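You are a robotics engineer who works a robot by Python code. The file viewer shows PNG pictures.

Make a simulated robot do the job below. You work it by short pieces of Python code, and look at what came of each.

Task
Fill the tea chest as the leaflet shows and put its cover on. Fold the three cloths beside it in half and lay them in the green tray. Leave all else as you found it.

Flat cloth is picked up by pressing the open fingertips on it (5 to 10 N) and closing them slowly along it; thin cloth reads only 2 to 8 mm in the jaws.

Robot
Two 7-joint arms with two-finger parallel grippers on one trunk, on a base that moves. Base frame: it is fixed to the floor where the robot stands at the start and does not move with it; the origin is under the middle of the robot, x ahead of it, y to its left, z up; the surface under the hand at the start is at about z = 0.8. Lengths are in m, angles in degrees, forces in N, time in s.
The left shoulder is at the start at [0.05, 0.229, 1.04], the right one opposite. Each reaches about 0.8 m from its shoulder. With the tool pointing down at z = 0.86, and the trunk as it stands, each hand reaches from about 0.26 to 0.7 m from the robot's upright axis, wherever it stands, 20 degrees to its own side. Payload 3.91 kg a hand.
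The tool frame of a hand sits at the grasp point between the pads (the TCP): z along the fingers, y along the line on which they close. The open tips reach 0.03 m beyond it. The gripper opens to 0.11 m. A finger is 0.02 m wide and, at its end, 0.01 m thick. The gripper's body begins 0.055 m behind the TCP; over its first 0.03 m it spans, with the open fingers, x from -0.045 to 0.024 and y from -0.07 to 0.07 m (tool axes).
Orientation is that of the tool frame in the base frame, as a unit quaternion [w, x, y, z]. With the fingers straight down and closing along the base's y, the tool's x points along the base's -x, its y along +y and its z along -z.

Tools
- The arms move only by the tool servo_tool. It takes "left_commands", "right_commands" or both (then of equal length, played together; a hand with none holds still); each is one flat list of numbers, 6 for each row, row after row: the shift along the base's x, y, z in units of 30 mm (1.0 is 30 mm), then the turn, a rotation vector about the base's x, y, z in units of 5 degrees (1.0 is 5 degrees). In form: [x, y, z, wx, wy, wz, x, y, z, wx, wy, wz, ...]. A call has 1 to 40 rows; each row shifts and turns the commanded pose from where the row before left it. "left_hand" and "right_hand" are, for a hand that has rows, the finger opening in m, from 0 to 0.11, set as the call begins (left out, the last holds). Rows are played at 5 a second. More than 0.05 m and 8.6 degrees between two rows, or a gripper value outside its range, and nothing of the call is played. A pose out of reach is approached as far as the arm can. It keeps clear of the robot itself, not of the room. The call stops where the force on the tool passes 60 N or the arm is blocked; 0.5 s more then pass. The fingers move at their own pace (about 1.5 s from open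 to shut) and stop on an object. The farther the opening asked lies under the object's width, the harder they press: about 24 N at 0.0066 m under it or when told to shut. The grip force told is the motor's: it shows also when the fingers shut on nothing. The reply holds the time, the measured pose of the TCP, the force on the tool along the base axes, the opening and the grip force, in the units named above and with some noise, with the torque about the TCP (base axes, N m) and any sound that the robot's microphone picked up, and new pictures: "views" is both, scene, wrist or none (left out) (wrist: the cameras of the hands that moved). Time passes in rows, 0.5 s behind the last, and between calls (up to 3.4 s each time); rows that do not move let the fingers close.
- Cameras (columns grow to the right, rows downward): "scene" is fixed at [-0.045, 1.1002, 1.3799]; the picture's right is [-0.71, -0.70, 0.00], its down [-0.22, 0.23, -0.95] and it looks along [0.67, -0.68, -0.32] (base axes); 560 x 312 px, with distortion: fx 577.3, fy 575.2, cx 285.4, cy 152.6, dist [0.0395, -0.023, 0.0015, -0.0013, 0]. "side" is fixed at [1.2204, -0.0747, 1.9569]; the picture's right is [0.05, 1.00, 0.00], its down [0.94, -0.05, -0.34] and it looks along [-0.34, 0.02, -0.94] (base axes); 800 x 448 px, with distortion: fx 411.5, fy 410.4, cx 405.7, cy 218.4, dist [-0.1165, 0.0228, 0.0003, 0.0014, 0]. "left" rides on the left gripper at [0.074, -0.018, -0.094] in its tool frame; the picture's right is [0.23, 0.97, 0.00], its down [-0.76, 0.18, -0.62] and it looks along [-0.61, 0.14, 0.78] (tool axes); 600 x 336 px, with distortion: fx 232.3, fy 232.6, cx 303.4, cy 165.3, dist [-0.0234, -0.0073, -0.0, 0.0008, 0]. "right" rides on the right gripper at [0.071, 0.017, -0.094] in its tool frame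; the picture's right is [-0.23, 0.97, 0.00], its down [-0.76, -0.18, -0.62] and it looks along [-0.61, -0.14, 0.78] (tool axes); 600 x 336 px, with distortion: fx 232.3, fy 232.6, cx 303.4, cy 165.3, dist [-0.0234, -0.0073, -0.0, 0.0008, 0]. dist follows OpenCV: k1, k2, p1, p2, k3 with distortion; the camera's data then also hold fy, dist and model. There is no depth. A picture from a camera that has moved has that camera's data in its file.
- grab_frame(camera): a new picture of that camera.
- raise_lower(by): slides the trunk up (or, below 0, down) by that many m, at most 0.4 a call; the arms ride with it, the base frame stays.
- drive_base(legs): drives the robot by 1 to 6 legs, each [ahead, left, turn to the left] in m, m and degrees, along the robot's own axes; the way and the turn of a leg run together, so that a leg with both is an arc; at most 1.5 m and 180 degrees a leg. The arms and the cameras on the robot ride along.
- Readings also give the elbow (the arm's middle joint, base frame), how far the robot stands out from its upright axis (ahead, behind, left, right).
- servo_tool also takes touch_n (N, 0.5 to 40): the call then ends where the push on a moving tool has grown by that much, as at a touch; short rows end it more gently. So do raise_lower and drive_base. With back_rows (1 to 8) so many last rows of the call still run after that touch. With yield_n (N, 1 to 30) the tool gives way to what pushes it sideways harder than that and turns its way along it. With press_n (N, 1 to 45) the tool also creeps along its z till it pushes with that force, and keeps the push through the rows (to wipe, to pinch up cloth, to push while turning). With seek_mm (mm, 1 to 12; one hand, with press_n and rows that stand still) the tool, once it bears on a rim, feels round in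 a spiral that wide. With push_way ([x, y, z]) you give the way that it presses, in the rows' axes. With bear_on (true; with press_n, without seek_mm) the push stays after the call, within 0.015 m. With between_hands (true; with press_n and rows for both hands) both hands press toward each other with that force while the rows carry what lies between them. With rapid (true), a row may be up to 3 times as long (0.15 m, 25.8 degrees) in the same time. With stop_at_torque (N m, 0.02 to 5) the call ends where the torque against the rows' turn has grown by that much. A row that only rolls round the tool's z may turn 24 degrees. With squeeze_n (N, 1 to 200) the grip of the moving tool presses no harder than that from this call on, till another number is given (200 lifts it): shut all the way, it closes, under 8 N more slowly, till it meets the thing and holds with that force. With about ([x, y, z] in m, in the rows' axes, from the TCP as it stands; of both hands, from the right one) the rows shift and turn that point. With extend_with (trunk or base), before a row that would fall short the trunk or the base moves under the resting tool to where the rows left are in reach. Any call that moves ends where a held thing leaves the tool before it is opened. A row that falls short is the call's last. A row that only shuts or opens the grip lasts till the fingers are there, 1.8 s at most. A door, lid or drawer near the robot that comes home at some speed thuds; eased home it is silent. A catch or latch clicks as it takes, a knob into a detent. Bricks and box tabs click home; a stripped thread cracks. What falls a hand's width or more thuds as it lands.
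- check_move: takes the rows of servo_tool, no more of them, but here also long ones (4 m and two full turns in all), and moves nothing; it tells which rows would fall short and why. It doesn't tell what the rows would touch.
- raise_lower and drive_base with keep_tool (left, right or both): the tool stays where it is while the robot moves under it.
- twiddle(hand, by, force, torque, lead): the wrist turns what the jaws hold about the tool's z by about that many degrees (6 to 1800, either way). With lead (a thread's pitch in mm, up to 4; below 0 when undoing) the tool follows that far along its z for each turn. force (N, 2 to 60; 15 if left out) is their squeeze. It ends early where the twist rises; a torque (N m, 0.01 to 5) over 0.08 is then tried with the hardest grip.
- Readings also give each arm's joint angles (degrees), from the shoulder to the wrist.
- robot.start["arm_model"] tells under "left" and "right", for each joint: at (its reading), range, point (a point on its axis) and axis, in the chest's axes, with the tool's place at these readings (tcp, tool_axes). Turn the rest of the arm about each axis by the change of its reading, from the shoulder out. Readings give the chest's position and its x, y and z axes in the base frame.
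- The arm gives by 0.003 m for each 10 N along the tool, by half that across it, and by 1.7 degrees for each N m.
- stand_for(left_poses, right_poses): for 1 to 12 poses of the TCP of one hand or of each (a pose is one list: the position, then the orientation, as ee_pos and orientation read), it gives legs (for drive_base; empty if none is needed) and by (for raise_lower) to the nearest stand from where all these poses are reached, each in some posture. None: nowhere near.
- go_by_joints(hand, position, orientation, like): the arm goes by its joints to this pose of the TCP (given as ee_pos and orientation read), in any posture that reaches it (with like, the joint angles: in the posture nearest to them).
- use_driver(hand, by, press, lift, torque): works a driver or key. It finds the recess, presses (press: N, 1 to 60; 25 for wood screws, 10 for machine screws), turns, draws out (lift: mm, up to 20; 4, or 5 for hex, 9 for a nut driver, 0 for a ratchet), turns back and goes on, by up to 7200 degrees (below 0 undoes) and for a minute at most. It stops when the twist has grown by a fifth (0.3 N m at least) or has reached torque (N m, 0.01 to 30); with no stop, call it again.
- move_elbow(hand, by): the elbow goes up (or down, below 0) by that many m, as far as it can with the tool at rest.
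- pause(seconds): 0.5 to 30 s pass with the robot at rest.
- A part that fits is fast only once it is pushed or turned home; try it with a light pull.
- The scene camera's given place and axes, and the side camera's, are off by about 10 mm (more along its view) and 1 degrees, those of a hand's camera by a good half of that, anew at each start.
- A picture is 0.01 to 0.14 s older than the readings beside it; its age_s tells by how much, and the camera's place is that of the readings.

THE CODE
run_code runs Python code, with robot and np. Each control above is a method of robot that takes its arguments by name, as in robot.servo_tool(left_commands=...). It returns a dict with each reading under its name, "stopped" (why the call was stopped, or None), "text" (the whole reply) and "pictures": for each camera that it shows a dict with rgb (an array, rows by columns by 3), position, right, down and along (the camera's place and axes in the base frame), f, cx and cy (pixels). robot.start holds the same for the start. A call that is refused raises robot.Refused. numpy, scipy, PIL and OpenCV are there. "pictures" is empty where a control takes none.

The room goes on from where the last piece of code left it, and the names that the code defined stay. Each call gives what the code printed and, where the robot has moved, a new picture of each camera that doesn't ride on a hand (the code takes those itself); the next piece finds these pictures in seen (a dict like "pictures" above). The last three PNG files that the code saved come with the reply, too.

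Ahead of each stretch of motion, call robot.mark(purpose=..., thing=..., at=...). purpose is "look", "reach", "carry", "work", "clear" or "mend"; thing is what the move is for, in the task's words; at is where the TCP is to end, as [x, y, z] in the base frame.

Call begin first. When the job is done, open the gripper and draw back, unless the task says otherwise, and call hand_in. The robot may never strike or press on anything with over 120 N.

Request:
begin()

```text
The code runs in /workdir/runs/start0.
clock: 0.0
left_ee_pos: [0.3703, 0.3267, 1.0151]
left_orientation: [-0.003, 0.0, 1.0, -0.004]
left_force: [0.0, 0.0, 0.0]
left_wrist_torque: [0.0, 0.0, 0.0]
left_width: 0.11
left_finger_force: 0.1
left_joint angles: [147.3, 66.4, -126.2, 111.9, 116.1, -98.8, 40.6]
left_elbow: [0.1349, 0.5069, 1.15]
right_ee_pos: [0.4866, 0.0022, 0.9735]
right_orientation: [0.001, 0.001, 1.0, 0.0]
right_force: [0.0, 0.0, 0.0]
right_wrist_torque: [0.0, 0.0, 0.0]
right_width: 0.11
right_finger_force: 0.1
right_joint angles: [104.1, 9.6, -87.4, 74.8, -77.9, 98.3, -113.6]
right_elbow: [0.3491, -0.2609, 1.116]
trunk travel left (down, up): [-0.26, 0.243]
robot x, y, heading: [-0.0001, 0.0009, 0.2]
stands out: [0.53, 0.3, 0.58, 0.32]
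chest position: [-0.0001, -0.0, 1.0399]
chest axes: [[1.0, 0.0, 0.0], [0.0, 1.0, 0.0], [0.0, 0.0, 1.0]]
at 0 s; pictures: scene, side
```

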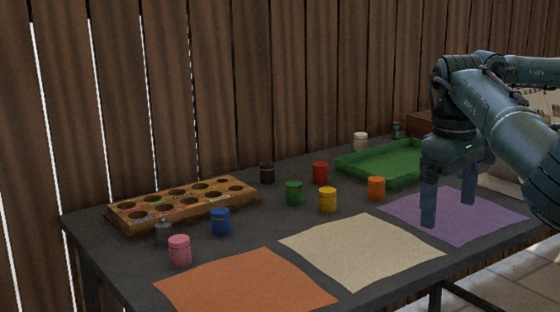

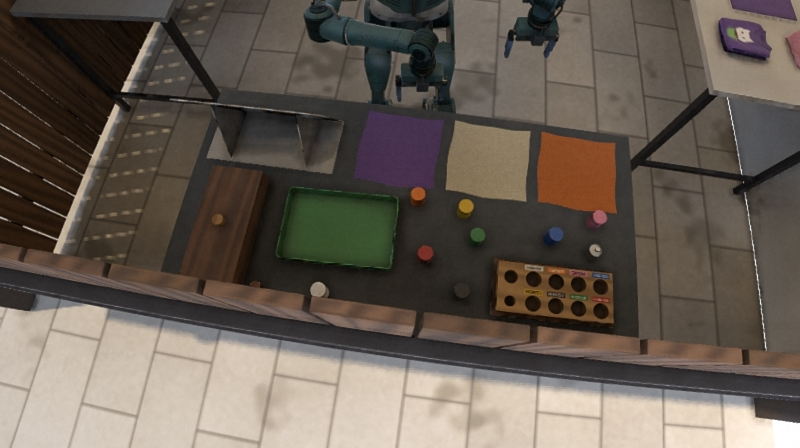

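```python
import numpy as np, cv2
from PIL import Image
print(robot.start.keys())
print({k:v for k,v in robot.start.items() if k not in('pictures','text','arm_model')})
P={}
for c in ['scene','side','left','right']:
    r=robot.grab_frame(camera=c)
    P[c]=r['pictures'][c]
    print(c,{k:v for k,v in P[c].items() if k!='rgb'})
def save(img,name,s=1,box=None):
    if isinstance(img,dict): img=img['rgb']
    if box: img=img[box[1]:box[3],box[0]:box[2]]
    img=cv2.resize(np.ascontiguousarray(img),None,fx=s,fy=s,interpolation=cv2.INTER_CUBIC)
    Image.fromarray(img).save(name)
save(P['side'],'a.png',3,(150,70,670,350))
save(P['left'],'l.png',2)
save(P['right'],'r.png',2)
```

```text
dict_keys(['stopped', 'text', 'clock', 'left_ee_pos', 'left_orientation', 'left_force', 'left_wrist_torque', 'left_width', 'left_finger_force', 'left_joint angles', 'left_elbow', 'right_ee_pos', 'right_orientation', 'right_force', 'right_wrist_torque', 'right_width', 'right_finger_force', 'right_joint angles', 'right_elbow', 'trunk travel left (down, up)', 'robot x, y, heading', 'stands out', 'chest position', 'chest axes', 'pictures', 'arm_model'])
{'stopped': None, 'clock': 0.0, 'left_ee_pos': [0.3703, 0.3267, 1.0151], 'left_orientation': [-0.003, 0.0, 1.0, -0.004], 'left_force': [0.0, 0.0, 0.0], 'left_wrist_torque': [0.0, 0.0, 0.0], 'left_width': 0.11, 'left_finger_force': 0.1, 'left_joint angles': [147.3, 66.4, -126.2, 111.9, 116.1, -98.8, 40.6], 'left_elbow': [0.1349, 0.5069, 1.15], 'right_ee_pos': [0.4866, 0.0022, 0.9735], 'right_orientation': [0.001, 0.001, 1.0, 0.0], 'right_force': [0.0, 0.0, 0.0], 'right_wrist_torque': [0.0, 0.0, 0.0], 'right_width': 0.11, 'right_finger_force': 0.1, 'right_joint angles': [104.1, 9.6, -87.4, 74.8, -77.9, 98.3, -113.6], 'right_elbow': [0.3491, -0.2609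, 1.116], 'trunk travel left (down, up)': [-0.26, 0.243], 'robot x, y, heading': [-0.0001, 0.0009, 0.2], 'stands out': [0.53, 0.3, 0.58, 0.32], 'chest position': [-0.0001, -0.0, 1.0399], 'chest axes': [[1.0, 0.0, 0.0], [0.0, 1.0, 0.0], [0.0, 0.0, 1.0]]}
scene {'position': array([-0.045 ,  1.1002,  1.3799]), 'right': array([-0.7121, -0.7021,  0.    ]), 'down': array([-0.2223,  0.2254, -0.9486]), 'along': array([ 0.666 , -0.6754, -0.3166]), 'f': 577.3, 'cx': 285.4, 'cy': 152.6, 'fy': 575.2, 'dist': array([ 0.0395, -0.023 ,  0.0015, -0.0013,  0.    ]), 'model': 'radial', 'age_s': 0.085}
side {'position': array([ 1.2204, -0.0747,  1.9569]), 'right': array([0.0507, 0.9987, 0.    ]), 'down': array([ 0.9409, -0.0478, -0.3354]), 'along': array([-0.335 ,  0.017 , -0.9421]), 'f': 411.5, 'cx': 405.7, 'cy': 218.4, 'fy': 410.4, 'dist': array([-0.1165,  0.0228,  0.0003,  0.0014,  0.    ]), 'model': 'radial', 'age_s': 0.119}
left {'position': array([0.2961, 0.31  , 1.1101]), 'right': array([-0.2281,  0.9736, -0.0076]), 'down': array([0.7643, 0.184 , 0.6181]), 'along': array([ 0.6032,  0.1352, -0.7861]), 'f': 232.3, 'cx': 303.4, 'cy': 165.3, 'fy': 232.6, 'dist': array([-0.0234, -0.0073, -0.    ,  0.0008,  0.    ]), 'model': 'radial', 'age_s': 0.042}
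right {'position': array([0.4157, 0.0187, 1.0665]), 'right': array([2.275e-01, 9.737e-01, 3.000e-04]), 'down': array([ 0.76  , -0.1778,  0.6252]), 'along': array([ 0.6089, -0.142 , -0.7805]), 'f': 232.3, 'cx': 303.4, 'cy': 165.3, 'fy': 232.6, 'dist': array([-0.0234, -0.0073, -0.    ,  0.0008,  0.    ]), 'model': 'radial', 'age_s': 0.042}
at 0 s; pictures: a.png, l.png, r.png
```

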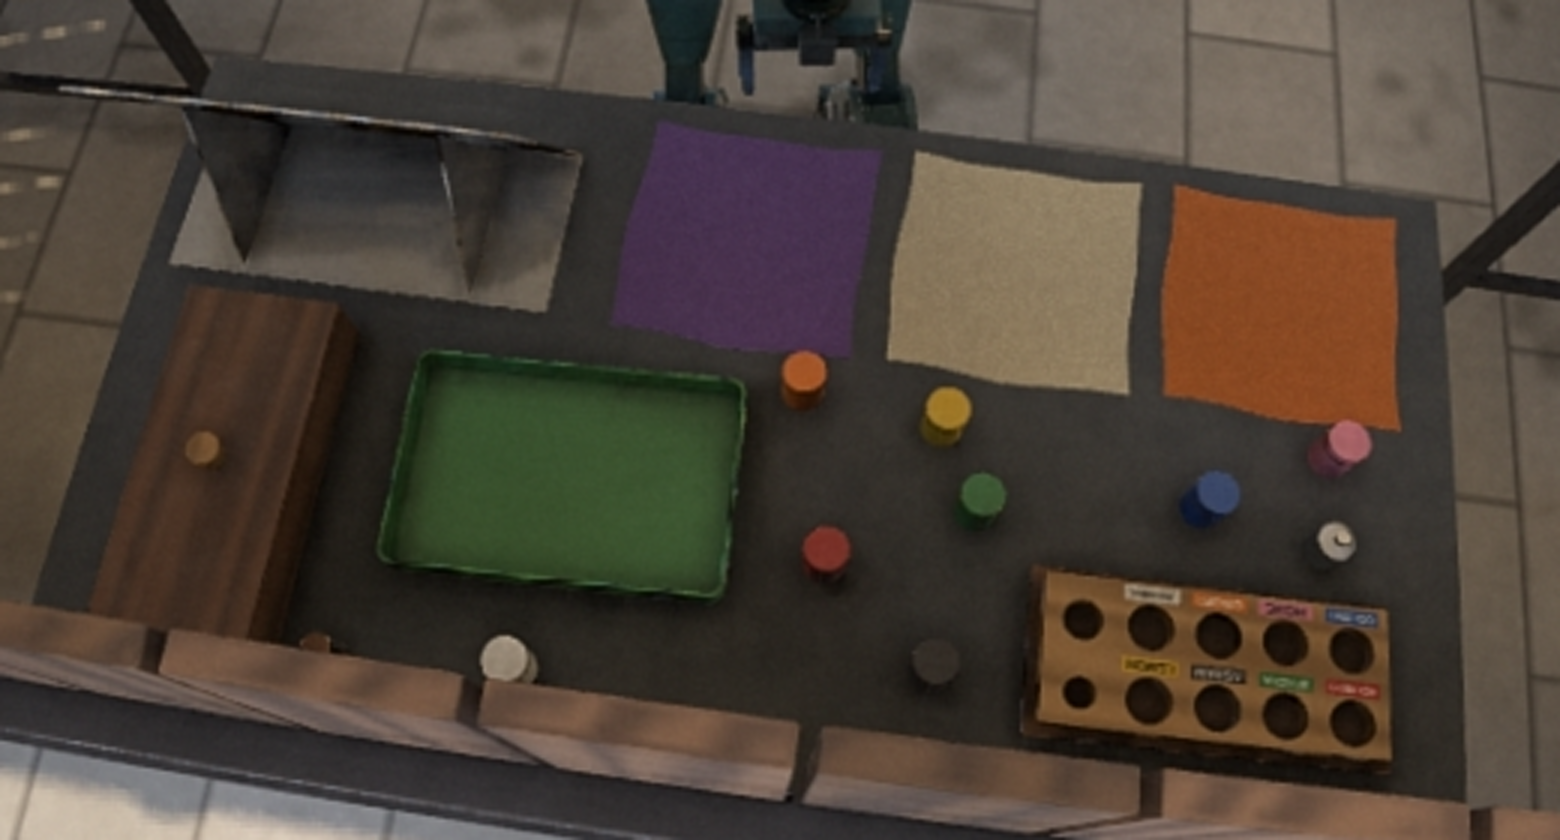

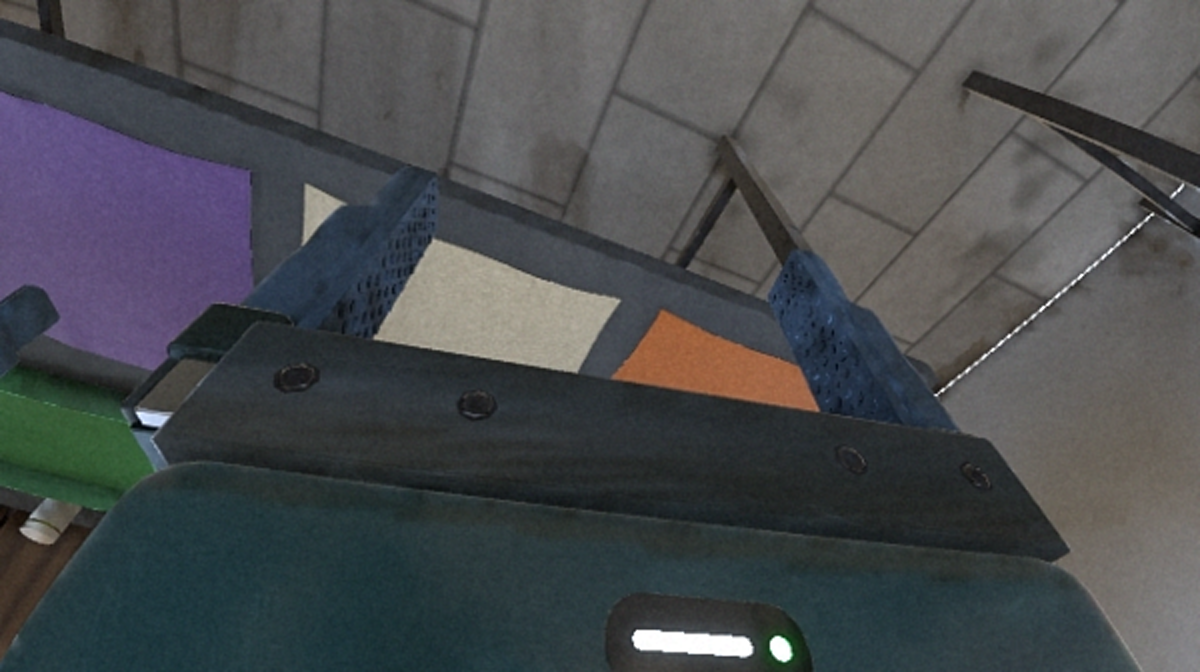

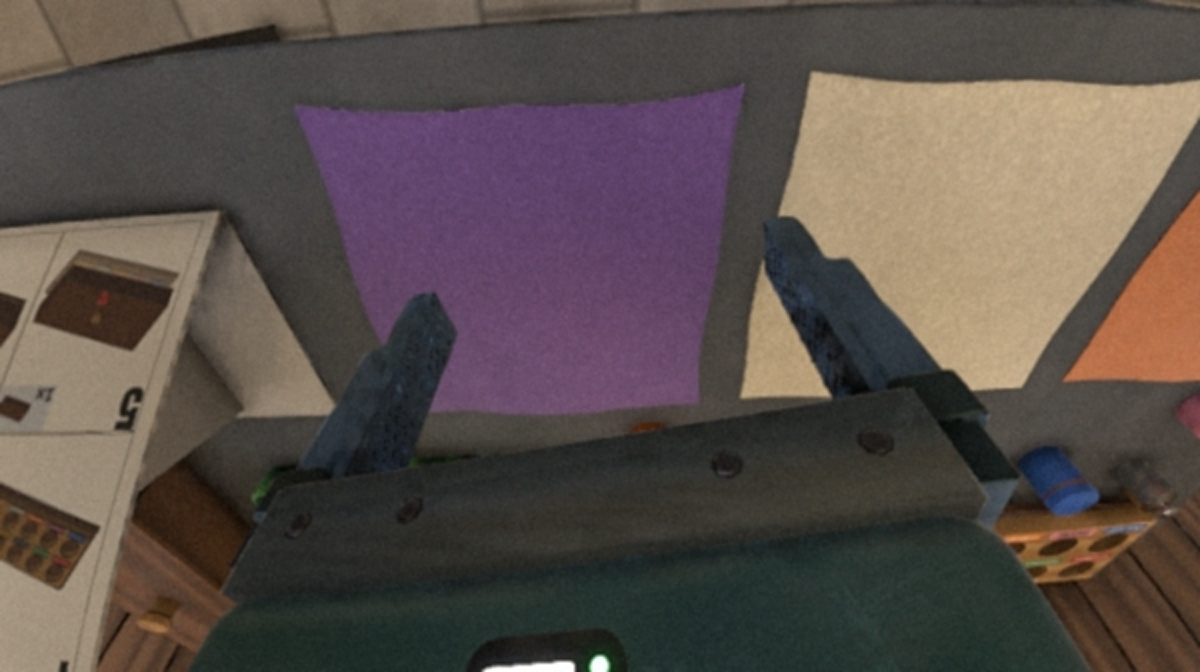

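```python
from scipy.spatial.transform import Rotation as Rot
def K(p): return np.array([[p['f'],0,p['cx']],[0,p.get('fy',p['f']),p['cy']],[0,0,1.]])
def Rc(p): return np.array([p['right'],p['down'],p['along']]).T
def ray(p,u,v):
    n=cv2.undistortPointsIter(np.array([[[u,v]]],float),K(p),np.array(p['dist']),None,None,(3,100,1e-9))[0,0]
    d=Rc(p)@np.array([n[0],n[1],1.]); return d/np.linalg.norm(d)
def onz(p,u,v,z):
    d=ray(p,u,v); o=np.array(p['position']); return o+d*(z-o[2])/d[2]
def proj(p,X):
    X=np.atleast_2d(np.array(X,float)); c=(X-p['position'])@Rc(p)
    return cv2.projectPoints(c,np.zeros(3),np.zeros(3),K(p),np.array(p['dist']))[0][:,0]
def tri(obs):
    A=np.zeros((3,3));b=np.zeros(3)
    for p,u,v in obs:
        d=ray(p,u,v);M=np.eye(3)-np.outer(d,d);A+=M;b+=M@p['position']
    X=np.linalg.solve(A,b)
    return X,[np.round(proj(p,X)[0]-[u,v],1) for p,u,v in obs]
np.set_printoptions(precision=4,suppress=True)
def avg(cam,n=6):
    ps=[robot.grab_frame(camera=cam)['pictures'][cam] for i in range(n)]
    p=dict(ps[-1]); p['rgb']=np.mean([q['rgb'].astype(float) for q in ps],0).round().astype(np.uint8); return p
for c in ['scene','side','left','right']: P[c]=avg(c)
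save(P['scene'],'s.png',3)
S=P['side']
def sp(u,v): return (150+(u+.5)/3-.5,70+(v+.5)/3-.5)
for n,(u,v,z) in dict(t1=(215,58,.8),t2=(1435,202,.8),p1=(660,122,.8),p2=(880,152,.8),p3=(850,357,.8),p4=(612,322,.8),c1=(917,152,.8),c2=(1142,184,.8),c3=(1128,393,.8),c4=(888,358,.8),o1=(1176,185,.8),o2=(1396,219,.8),o3=(1399,430,.8),o4=(1165,395,.8),
  orange=(804,372,.85),yellow=(948,409,.85),green=(983,495,.85),red=(826,549,.85),black=(935,661,.85),white=(505,658,.85),blue=(1217,493,.85),pink=(1348,441,.85),sil=(1336,541,.85),brown=(315,645,.85),knob=(202,447,.89),
  ch1=(1045,570,.83),ch2=(1388,610,.83),ch3=(1390,760,.83),ch4=(1038,722,.83),tr1=(422,350,.83),tr2=(746,378,.83),tr3=(724,598,.83),tr4=(378,560,.83),e1=(582,153,.8),e2=(547,312,.8),e3=(170,264,.8),etop=(60,90,1.05)).items():
    print(n,onz(S,*sp(u,v),z))
save(np.rot90(P['right']['rgb'],2),'r.png',3)
```

```text
t1 [ 0.2936 -0.6758  0.8   ]
t2 [0.5571 0.7028 0.8   ]
p1 [ 0.4207 -0.1543  0.8   ]
p2 [0.4724 0.086  0.8   ]
p3 [0.7163 0.0347 0.8   ]
p4 [ 0.6641 -0.2084  0.8   ]
c1 [0.4742 0.1266 0.8   ]
c2 [0.5246 0.3701 0.8   ]
c3 [0.7699 0.3156 0.8   ]
c4 [0.7194 0.0734 0.8   ]
o1 [0.5272 0.408  0.8   ]
o2 [0.5775 0.6511 0.8   ]
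o3 [0.8241 0.5952 0.8   ]
o4 [0.7739 0.3537 0.8   ]
orange [ 0.7518 -0.0159  0.85  ]
yellow [0.7975 0.1204 0.85  ]
green [0.8859 0.1448 0.85  ]
red [ 0.9306 -0.0064  0.85  ]
black [1.04   0.0849 0.85  ]
white [ 1.0184 -0.3029  0.85  ]
blue [0.8958 0.3698 0.85  ]
pink [0.85  0.511 0.85 ]
sil [0.9496 0.478  0.85  ]
brown [ 0.9995 -0.4799  0.85  ]
knob [ 0.8147 -0.5882  0.89  ]
ch1 [0.9567 0.1995 0.83  ]
ch2 [1.0153 0.5264 0.83  ]
ch3 [1.1548 0.4999 0.83  ]
ch4 [1.0978 0.1763 0.83  ]
tr1 [ 0.6989 -0.3976  0.83  ]
tr2 [ 0.7469 -0.0726  0.83  ]
tr3 [ 0.9677 -0.103   0.83  ]
tr4 [ 0.9158 -0.4307  0.83  ]
e1 [ 0.4562 -0.2408  0.8   ]
e2 [ 0.6488 -0.2762  0.8   ]
e3 [ 0.5655 -0.6926  0.8   ]
etop [ 0.5158 -0.6928  1.05  ]
at 0 s; pictures: s.png, r.png
```

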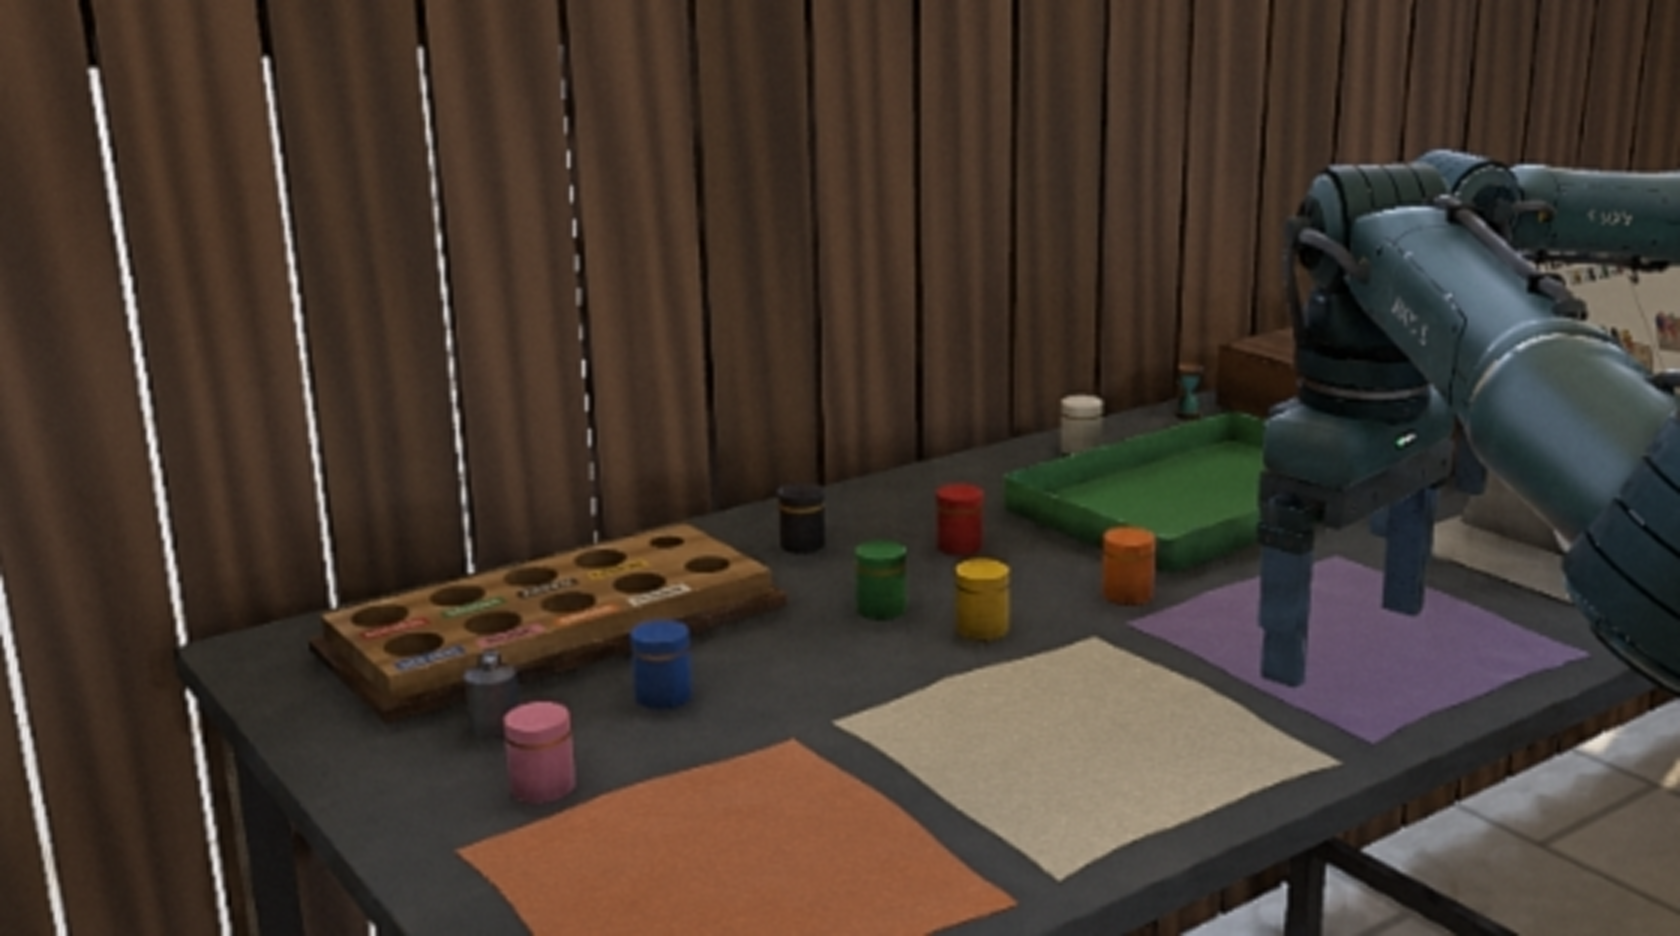

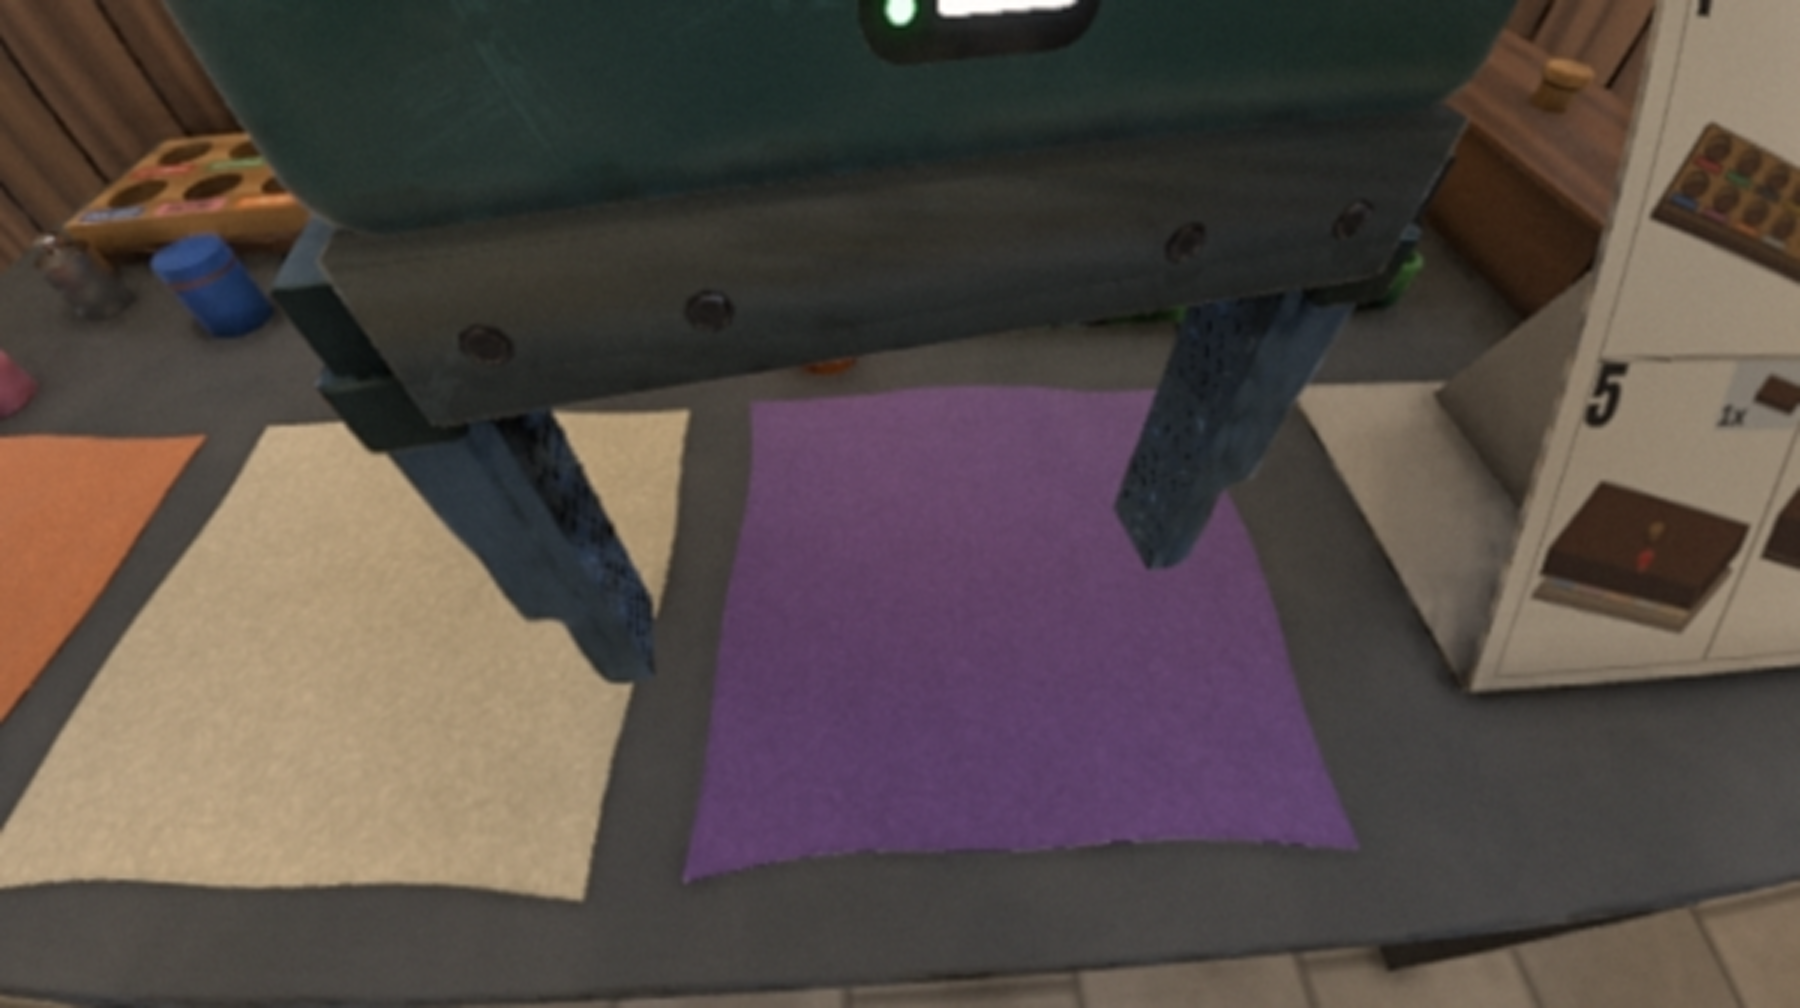

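```python
import json
print(json.dumps(robot.start['arm_model'],default=lambda x:np.round(x,4).tolist()))
save(P['side'],'a.png',4,(280,0,600,140))
save(P['side'],'b.png',2)
save(P['scene'],'s.png',6,(400,40,560,240))
```

```text
{"left": {"at": [147.28, 66.41, -126.23, 111.94, 116.08, -98.76, 40.62], "range": [[-66.0, 170.0], [-23.0, 147.0], [-147.0, 147.0], [2.0, 144.0], [-164.0, 164.0], [-115.0, 115.0], [-172.0, 172.0]], "point": [[0.05, 0.1646, 0.0], [0.05, 0.229, 0.0], [0.0701, 0.3142, 0.0313], [0.135, 0.5066, 0.1104], [0.2178, 0.4596, 0.1338], [0.371, 0.3287, 0.1653], [0.3708, 0.3282, 0.1103]], "axis": [[0.0, -1.0, 0.0], [-0.8413, 0.0, 0.5406], [-0.2164, -0.9164, -0.3367], [0.3858, 0.2366, -0.8917], [-0.7511, 0.6419, -0.1547], [-0.6508, -0.7592, 0.01], [0.0047, 0.0091, 0.9999]], "slides": [false, false, false, false, false, false, false], "tcp": [0.3701, 0.3269, -0.0246], "tool_axes": [[-1.0, -0.0001, 0.0047], [-0.0002, 1.0, -0.0091], [-0.0047, -0.0091, -0.9999]]}, "right": {"at": [104.07, 9.63, -87.4, 74.77, -77.94, 98.29, -113.62], "range": [[-66.0, 170.0], [-23.0, 147.0], [-147.0, 147.0], [2.0, 144.0], [-164.0, 164.0], [-115.0, 115.0], [-172.0, 172.0]], "point": [[0.05, -0.1646, 0.0], [0.05, -0.229, 0.0], [0.1389, -0.2446, 0.0223], [0.3495, -0.2611, 0.076], [0.4053, -0.1825, 0.0941], [0.4863, 0.0024, 0.1235], [0.4864, 0.0023, 0.0685]], "axis": [[0.0, -1.0, 0.0], [0.2431, 0.0, -0.97], [0.9563, -0.1672, 0.2397], [-0.2502, -0.0447, 0.9672], [0.397, 0.9064, 0.1446], [-0.9158, 0.4015, -0.0023], [0.0023, -0.0006, -1.0]], "slides": [false, false, false, false, false, false, false], "tcp": [0.4867, 0.0022, -0.0665], "tool_axes": [[-1.0, 0.0009, -0.0023], [0.0009, 1.0, -0.0006], [0.0023, -0.0006, -1.0]]}}
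at 0 s; pictures: a.png, b.png, s.png
```

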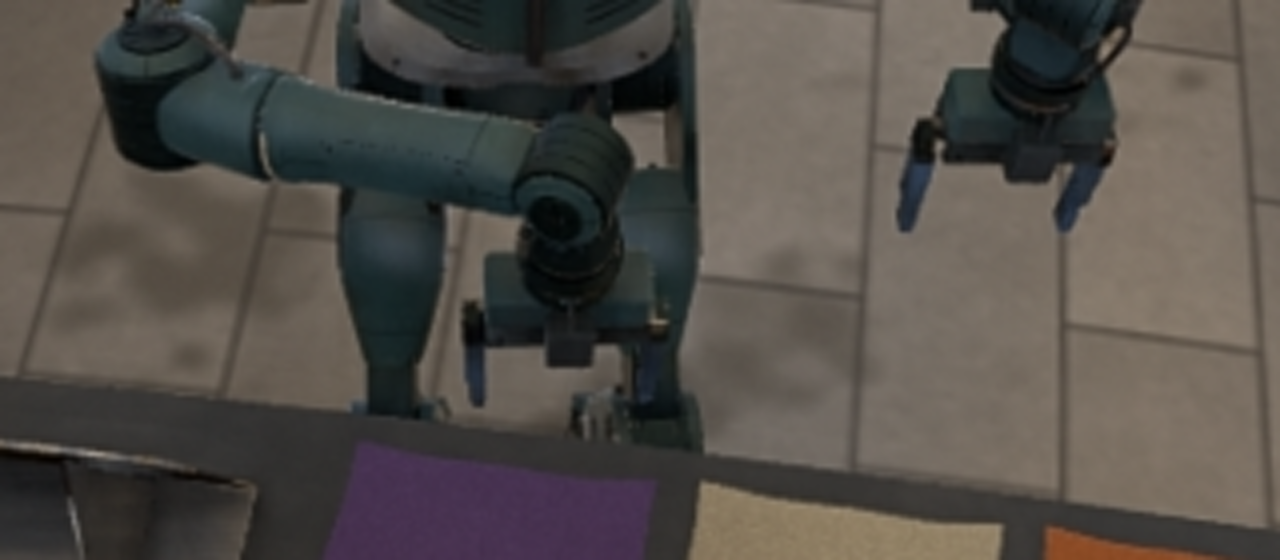

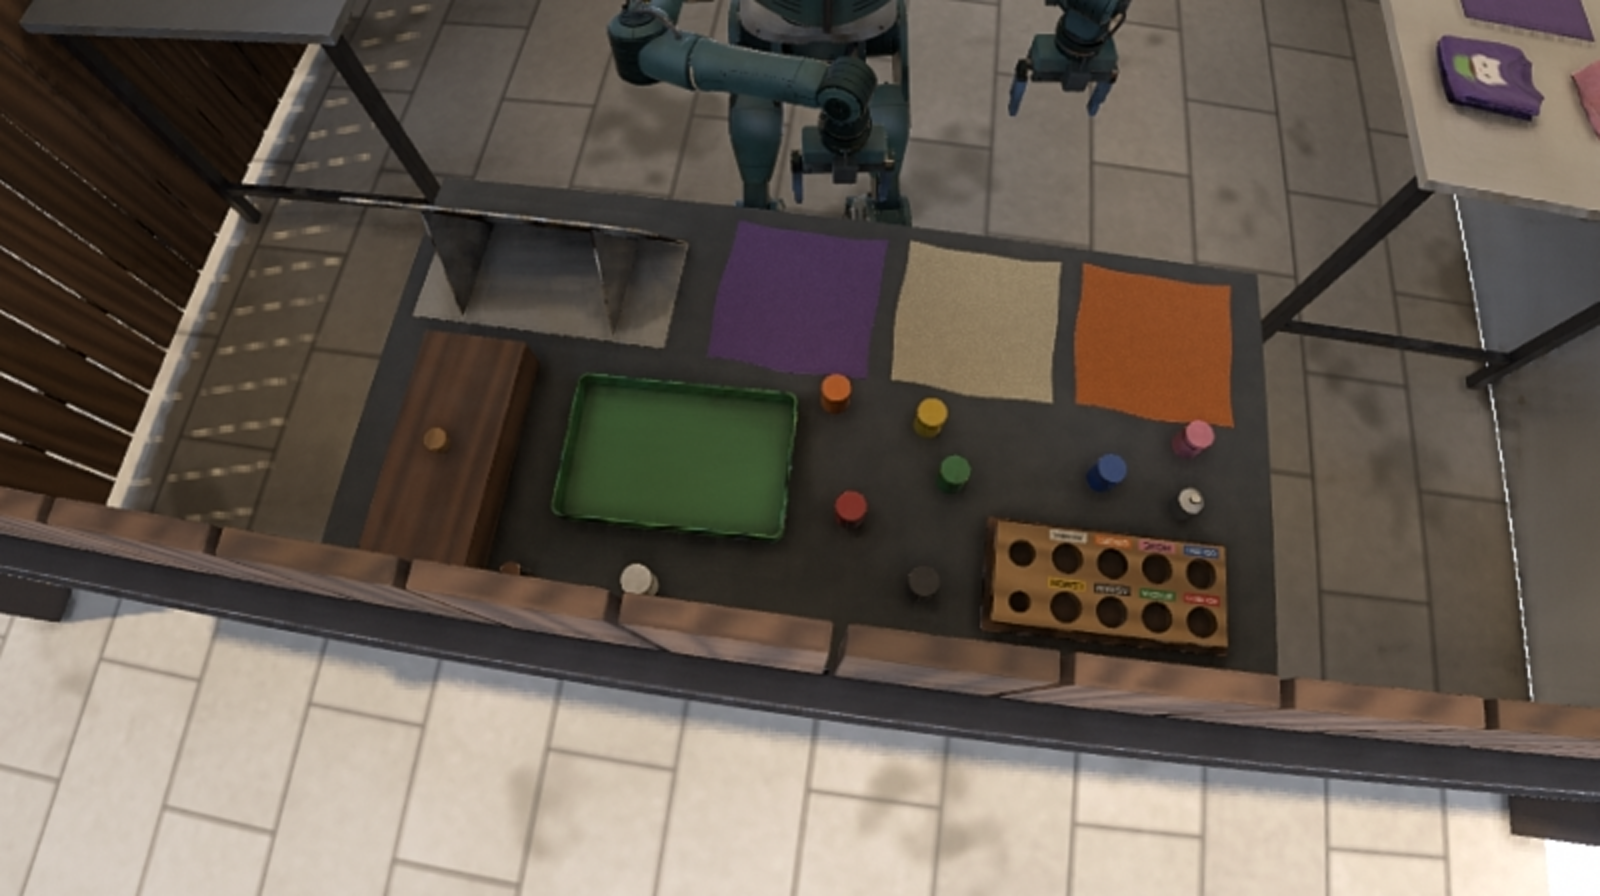

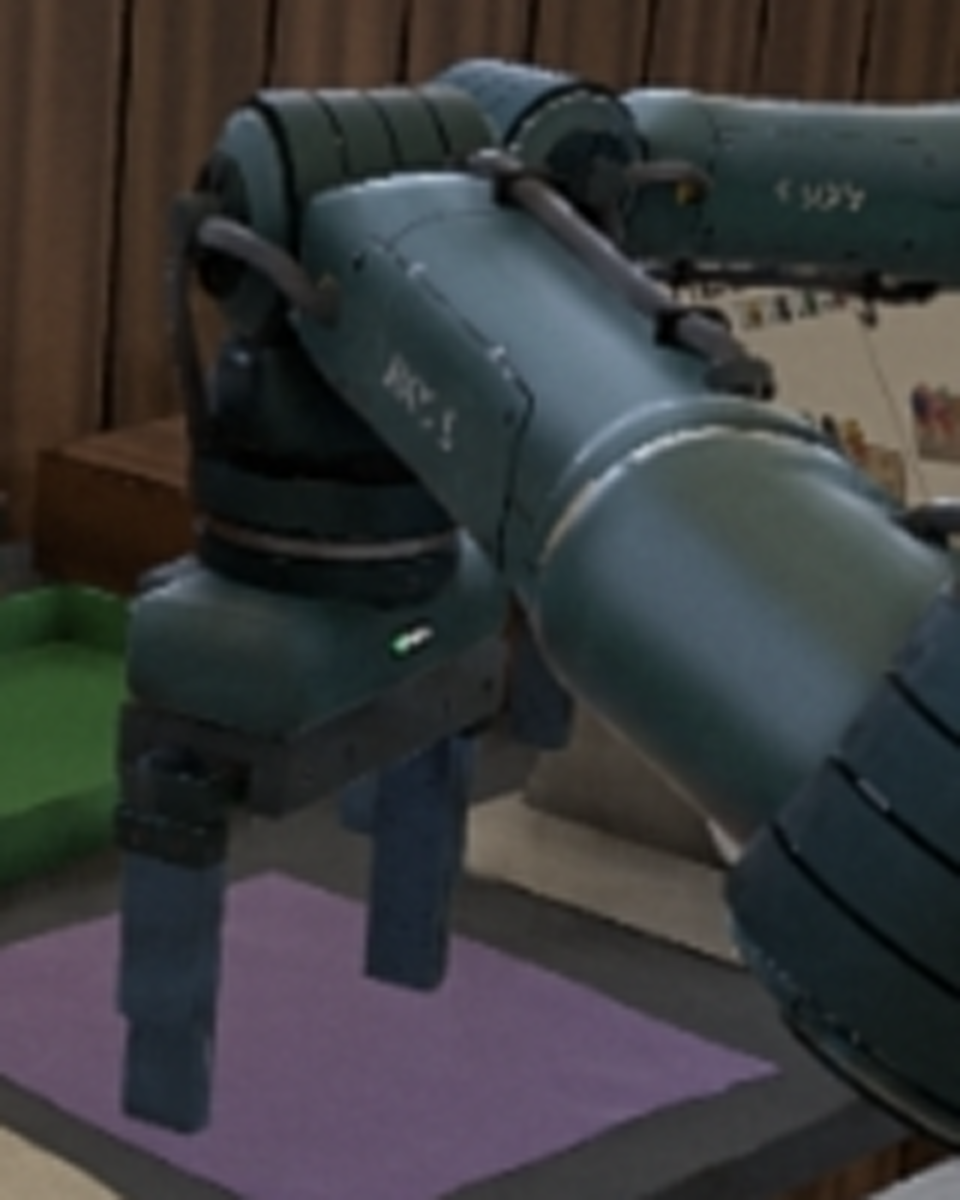

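```python
from scipy.spatial.transform import Slerp
from scipy.interpolate import PchipInterpolator
def q2R(q): return Rot.from_quat([q[1],q[2],q[3],q[0]])
def R2q(R): x,y,z,w=R.as_quat(); return [float(w),float(x),float(y),float(z)]
R0=Rot.from_matrix(np.diag([-1.,1,-1]))
def ori(yaw=0,tilt=0,roll=0):
    # yaw about base z; tilt>0: fingers point forward (about closing axis); roll about forward axis
    return Rot.from_euler('z',yaw,degrees=True)*Rot.from_euler('x',roll,degrees=True)*Rot.from_euler('y',-tilt,degrees=True)*R0
def state(): return robot.grab_frame(camera='scene')
def pose(h,r=None):
    r=r or state(); return np.array(r[h+'_ee_pos']),q2R(r[h+'_orientation'])
def show(r,hs=('left','right')):
    print('t',r.get('clock'),'stopped',r['stopped'],'base',r.get('robot x, y, heading'),'chest',r.get('chest position'))
    for h in hs:
        if h+'_ee_pos' in r:
            R=q2R(r[h+'_orientation']); e=(R*R0.inv()).as_euler('ZXY',degrees=True)
            print(' ',h,r[h+'_ee_pos'],'yaw/roll/tilt',np.round([e[0],e[1],-e[2]],1),'F',r[h+'_force'],'T',r[h+'_wrist_torque'],'w',r[h+'_width'],'g',r[h+'_finger_force'],'elb',r[h+'_elbow'],'q',r[h+'_joint angles'])
    for l in r['text'].split('\n'):
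        if not l.startswith(('left_','right_','clock','chest','robot x','trunk travel','stands out')) and l.strip(): print('  >',l)
def path(p0,Ra,wps,v=0.036,w=6.5,n=None,ease=True):
    # wps: list of (pos,R or None); smooth path; returns poses per row
    Ps=[np.array(p0,float)];Rs=[Ra]
    for p,R in wps:
        Ps.append(np.array(p,float) if p is not None else Ps[-1]);Rs.append(R if R is not None else Rs[-1])
    d=[max(np.linalg.norm(Ps[i+1]-Ps[i])/v,np.degrees((Rs[i+1]*Rs[i].inv()).magnitude())/w,1e-3) for i in range(len(Ps)-1)]
    T=np.r_[0,np.cumsum(d)]
    f=PchipInterpolator(T,np.array(Ps)) if len(Ps)>2 else (lambda t:Ps[0]+np.outer(t/T[-1],Ps[1]-Ps[0]))
    sl=Slerp(T,Rot.concatenate(Rs))
    N=n or max(1,int(np.ceil(T[-1]))+(2 if ease else 0))
    while True:
        wt=np.ones(N)
        if ease and N>=4: wt[0]=wt[-1]=.35; wt[1]=wt[-2]=.75
        t=np.minimum(np.cumsum(wt)/wt.sum()*T[-1],T[-1])
        pp=np.vstack([Ps[0],f(t)]);rr=Rot.concatenate([Ra,sl(t)])
        dp=np.diff(pp,axis=0);dr=(rr[1:]*rr[:-1].inv()).as_rotvec(degrees=True)
        if n or (np.linalg.norm(dp,axis=1).max()<0.049 and np.linalg.norm(dr,axis=1).max()<8.4): break
        N+=1
    return np.hstack([dp/0.03,dr/5])
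def flat(rows): return [float(x) for x in np.round(rows,5).ravel()]
def rows_for(h,wps,r=None,**k):
    p,R=pose(h,r); return path(p,R,wps,**k)
def chk(h,wps,**k):
    rows=rows_for(h,wps,**k); r=robot.check_move(**{h+'_commands':flat(rows)}); print(len(rows),r['text']); return r
def go(h,wps,grip=None,v=0.036,w=6.5,n=None,still=0,quiet=False,ease=True,**kw):
    rows=rows_for(h,wps,v=v,w=w,n=n,ease=ease)
    if still: rows=np.vstack([rows,np.zeros((still,6))])
    a={h+'_commands':flat(rows)}
    if grip is not None: a[h+'_hand']=grip
    r=robot.servo_tool(**a,**kw)
    if not quiet: show(r,(h,))
    return r
AM=robot.start['arm_model']
def fk(h,q):
    m=AM[h];R=np.eye(3);t=np.zeros(3);pts=[]
    for i in range(7):
        p=np.array(m['point'][i]);Ri=Rot.from_rotvec(np.array(m['axis'][i])*np.radians(q[i]-m['at'][i])).as_matrix()
        pts.append(R@p+t); t=R@(p-Ri@p)+t; R=R@Ri
    return R@np.array(m['tcp'])+t,R@np.array(m['tool_axes']).T,np.array(pts)
TH=-11.6
U=np.array([np.cos(np.radians(TH)),np.sin(np.radians(TH)),0]);V=np.array([-U[1],U[0],0]);Z=np.array([0,0,1.])
def uv(u,v,z): return u*U+v*V+z*Z
def touv(p): p=np.array(p); return np.array([p@U,p@V,p[2]])
r=state();show(r)
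chk('right',[(uv(0.41,-0.34,1.07),ori(TH,35))])
chk('right',[(uv(0.42,-0.30,1.07),ori(TH-10,35))])
print(uv(0.41,-0.34,1.07))
```

```text
t None stopped None base None chest None
  > taken
Traceback (most recent call last):
  File "code4", line 65, in <module>
    chk('right',[(uv(0.41,-0.34,1.07),ori(TH,35))])
    ~~~^^^^^^^^^^^^^^^^^^^^^^^^^^^^^^^^^^^^^^^^^^^^
  File "code4", line 44, in chk
    rows=rows_for(h,wps,**k); r=robot.check_move(**{h+'_commands':flat(rows)}); print(len(rows),r['text']); return r
  File "code4", line 42, in rows_for
    p,R=pose(h,r); return path(p,R,wps,**k)
        ~~~~^^^^^
  File "code4", line 12, in pose
    r=r or state(); return np.array(r[h+'_ee_pos']),q2R(r[h+'_orientation'])
                                    ~^^^^^^^^^^^^^
KeyError: 'right_ee_pos'
at 0 s; pictures: none, as the robot has not moved
```

```python
LAST=dict(robot.start)
def upd(r):
    for k,v in r.items():
        if k not in('pictures',): LAST[k]=v
    return r
def state(): return LAST
def go(h,wps,grip=None,v=0.036,w=6.5,n=None,still=0,quiet=False,ease=True,**kw):
    rows=rows_for(h,wps,v=v,w=w,n=n,ease=ease)
    if still: rows=np.vstack([rows,np.zeros((still,6))])
    a={h+'_commands':flat(rows)}
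    if grip is not None: a[h+'_hand']=grip
    r=upd(robot.servo_tool(**a,**kw))
    if not quiet: show(r,(h,))
    return r
r=chk('right',[(uv(0.41,-0.34,1.07),ori(TH,35))])
print(r.keys())
chk('right',[(uv(0.42,-0.30,1.07),ori(TH-10,35))])
print(uv(0.41,-0.34,1.07))
# predicted view
CAM={'right':(np.array([0.071,0.017,-0.094]),None),'left':(np.array([0.074,-0.018,-0.094]),None)}
for h in CAM:
    p,R=pose(h);CAM[h]=(R.inv().apply(P[h]['position']-p),R.as_matrix().T@Rc(P[h]))
def vcam(h,p,R):
    c=dict(P[h]);c['position']=np.array(p)+R.apply(CAM[h][0]);M=R.as_matrix()@CAM[h][1];c['right'],c['down'],c['along']=M.T;return c
LF=[uv(.495,-.145,.8),uv(.495,-.566,.8),uv(.644,-.145,1.06),uv(.644,-.566,1.06)]
print(proj(P['right'],LF))
for p,R in [(uv(0.41,-0.34,1.07),ori(TH,35)),(uv(0.44,-0.33,1.04),ori(TH+5,38)),(uv(0.42,-0.30,1.04),ori(TH,38))]:
    print(proj(vcam('right',p,R),LF))
```

```text
15 every row is in reach
dict_keys(['stopped', 'text', 'every row is in reach', 'pictures'])
14 every row is in reach
[ 0.3333 -0.4155  1.07  ]
[[  99.0451   89.9571]
 [ -34.4611  124.0116]
 [  19.5019  389.2988]
 [1744.6257 -265.6863]]
[[453.5744 -70.9973]
 [129.4721  23.4219]
 [472.2324 177.7547]
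 [193.7512 221.5984]]
[[456.9146 -81.4888]
 [ 69.9492   1.8854]
 [459.4143 192.8063]
 [154.5918 237.3183]]
[[431.4654 -71.8486]
 [ 86.7736  34.0164]
 [448.7757 194.588 ]
 [167.7617 236.3587]]
at 0 s; pictures: scene, side
```

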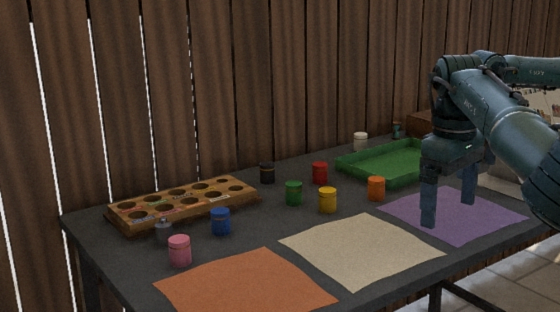

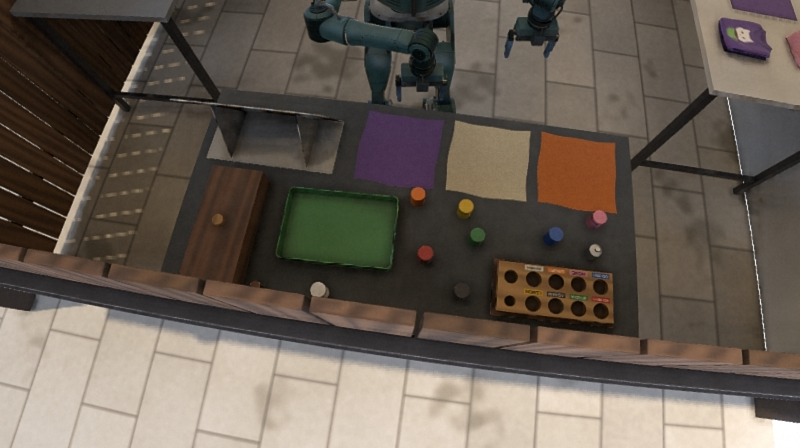

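```python
tgt=uv(0.44,-0.33,1.06)
robot.mark(purpose='look',thing='leaflet',at=tgt.tolist())
r=go('right',[(tgt,ori(TH+3,37))])
L1=avg('right',10)
save(np.rot90(L1['rgb'],2),'r.png',3)
```

```text
t 3.5 stopped None base [-0.0001, 0.0009, 0.2] chest [-0.0001, 0.0, 1.0408]
  right [0.3653, -0.4127, 1.0607] yaw/roll/tilt [-8.5  0.  36.9] F [0.0, 0.2, 0.2] T [0.0, 0.03, -0.01] w 0.11 g 0.1 elb [0.047, -0.5399, 1.046] q [113.4, 93.7, -73.7, 125.9, -91.8, 94.6, -141.1]
  > right joints allow a turn about the tool's z of: [310.0, -30.0]
at 4 s; pictures: scene, side, r.png
```

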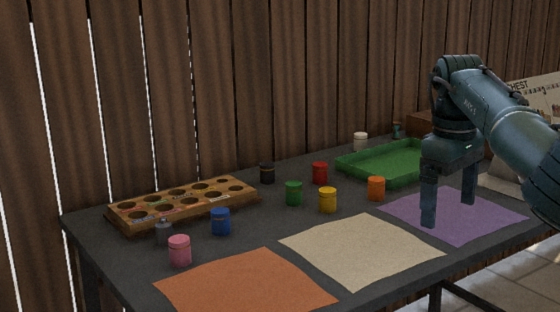

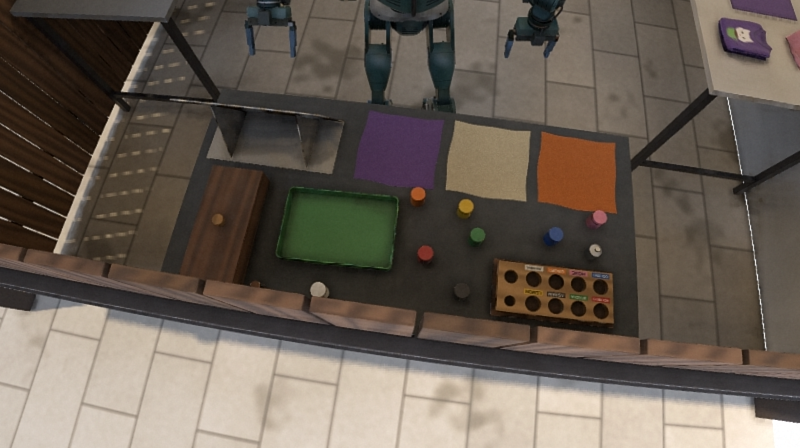

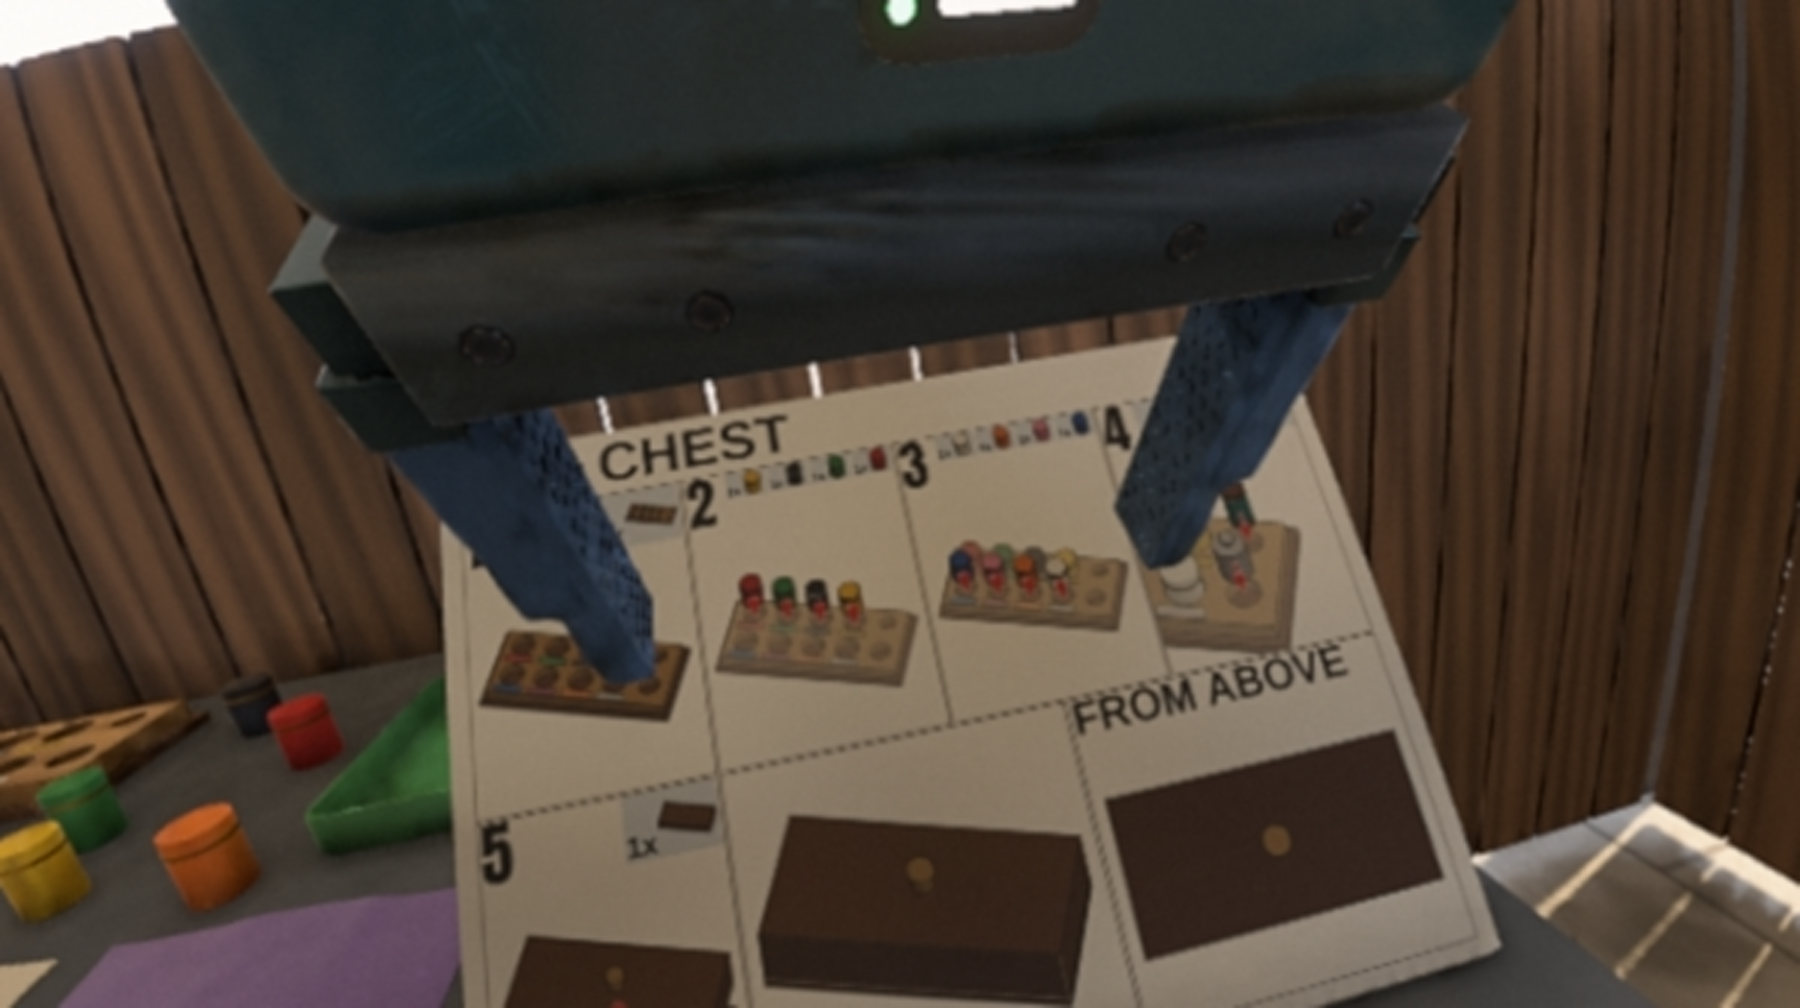

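```python
L1=avg('right',20)
im=np.rot90(L1['rgb'],2).astype(np.float32)
sh=np.clip((im+1.2*(im-cv2.GaussianBlur(im,(0,0),1.2)))*1.4,0,255).astype(np.uint8)
save(sh,'a.png',9,(220,125,390,245))
save(sh,'b.png',10,(340,110,470,230))
save(avg('scene'),'s.png',10,(480,60,560,160))
```

```text
at 4 s; pictures: a.png, b.png, s.png
```

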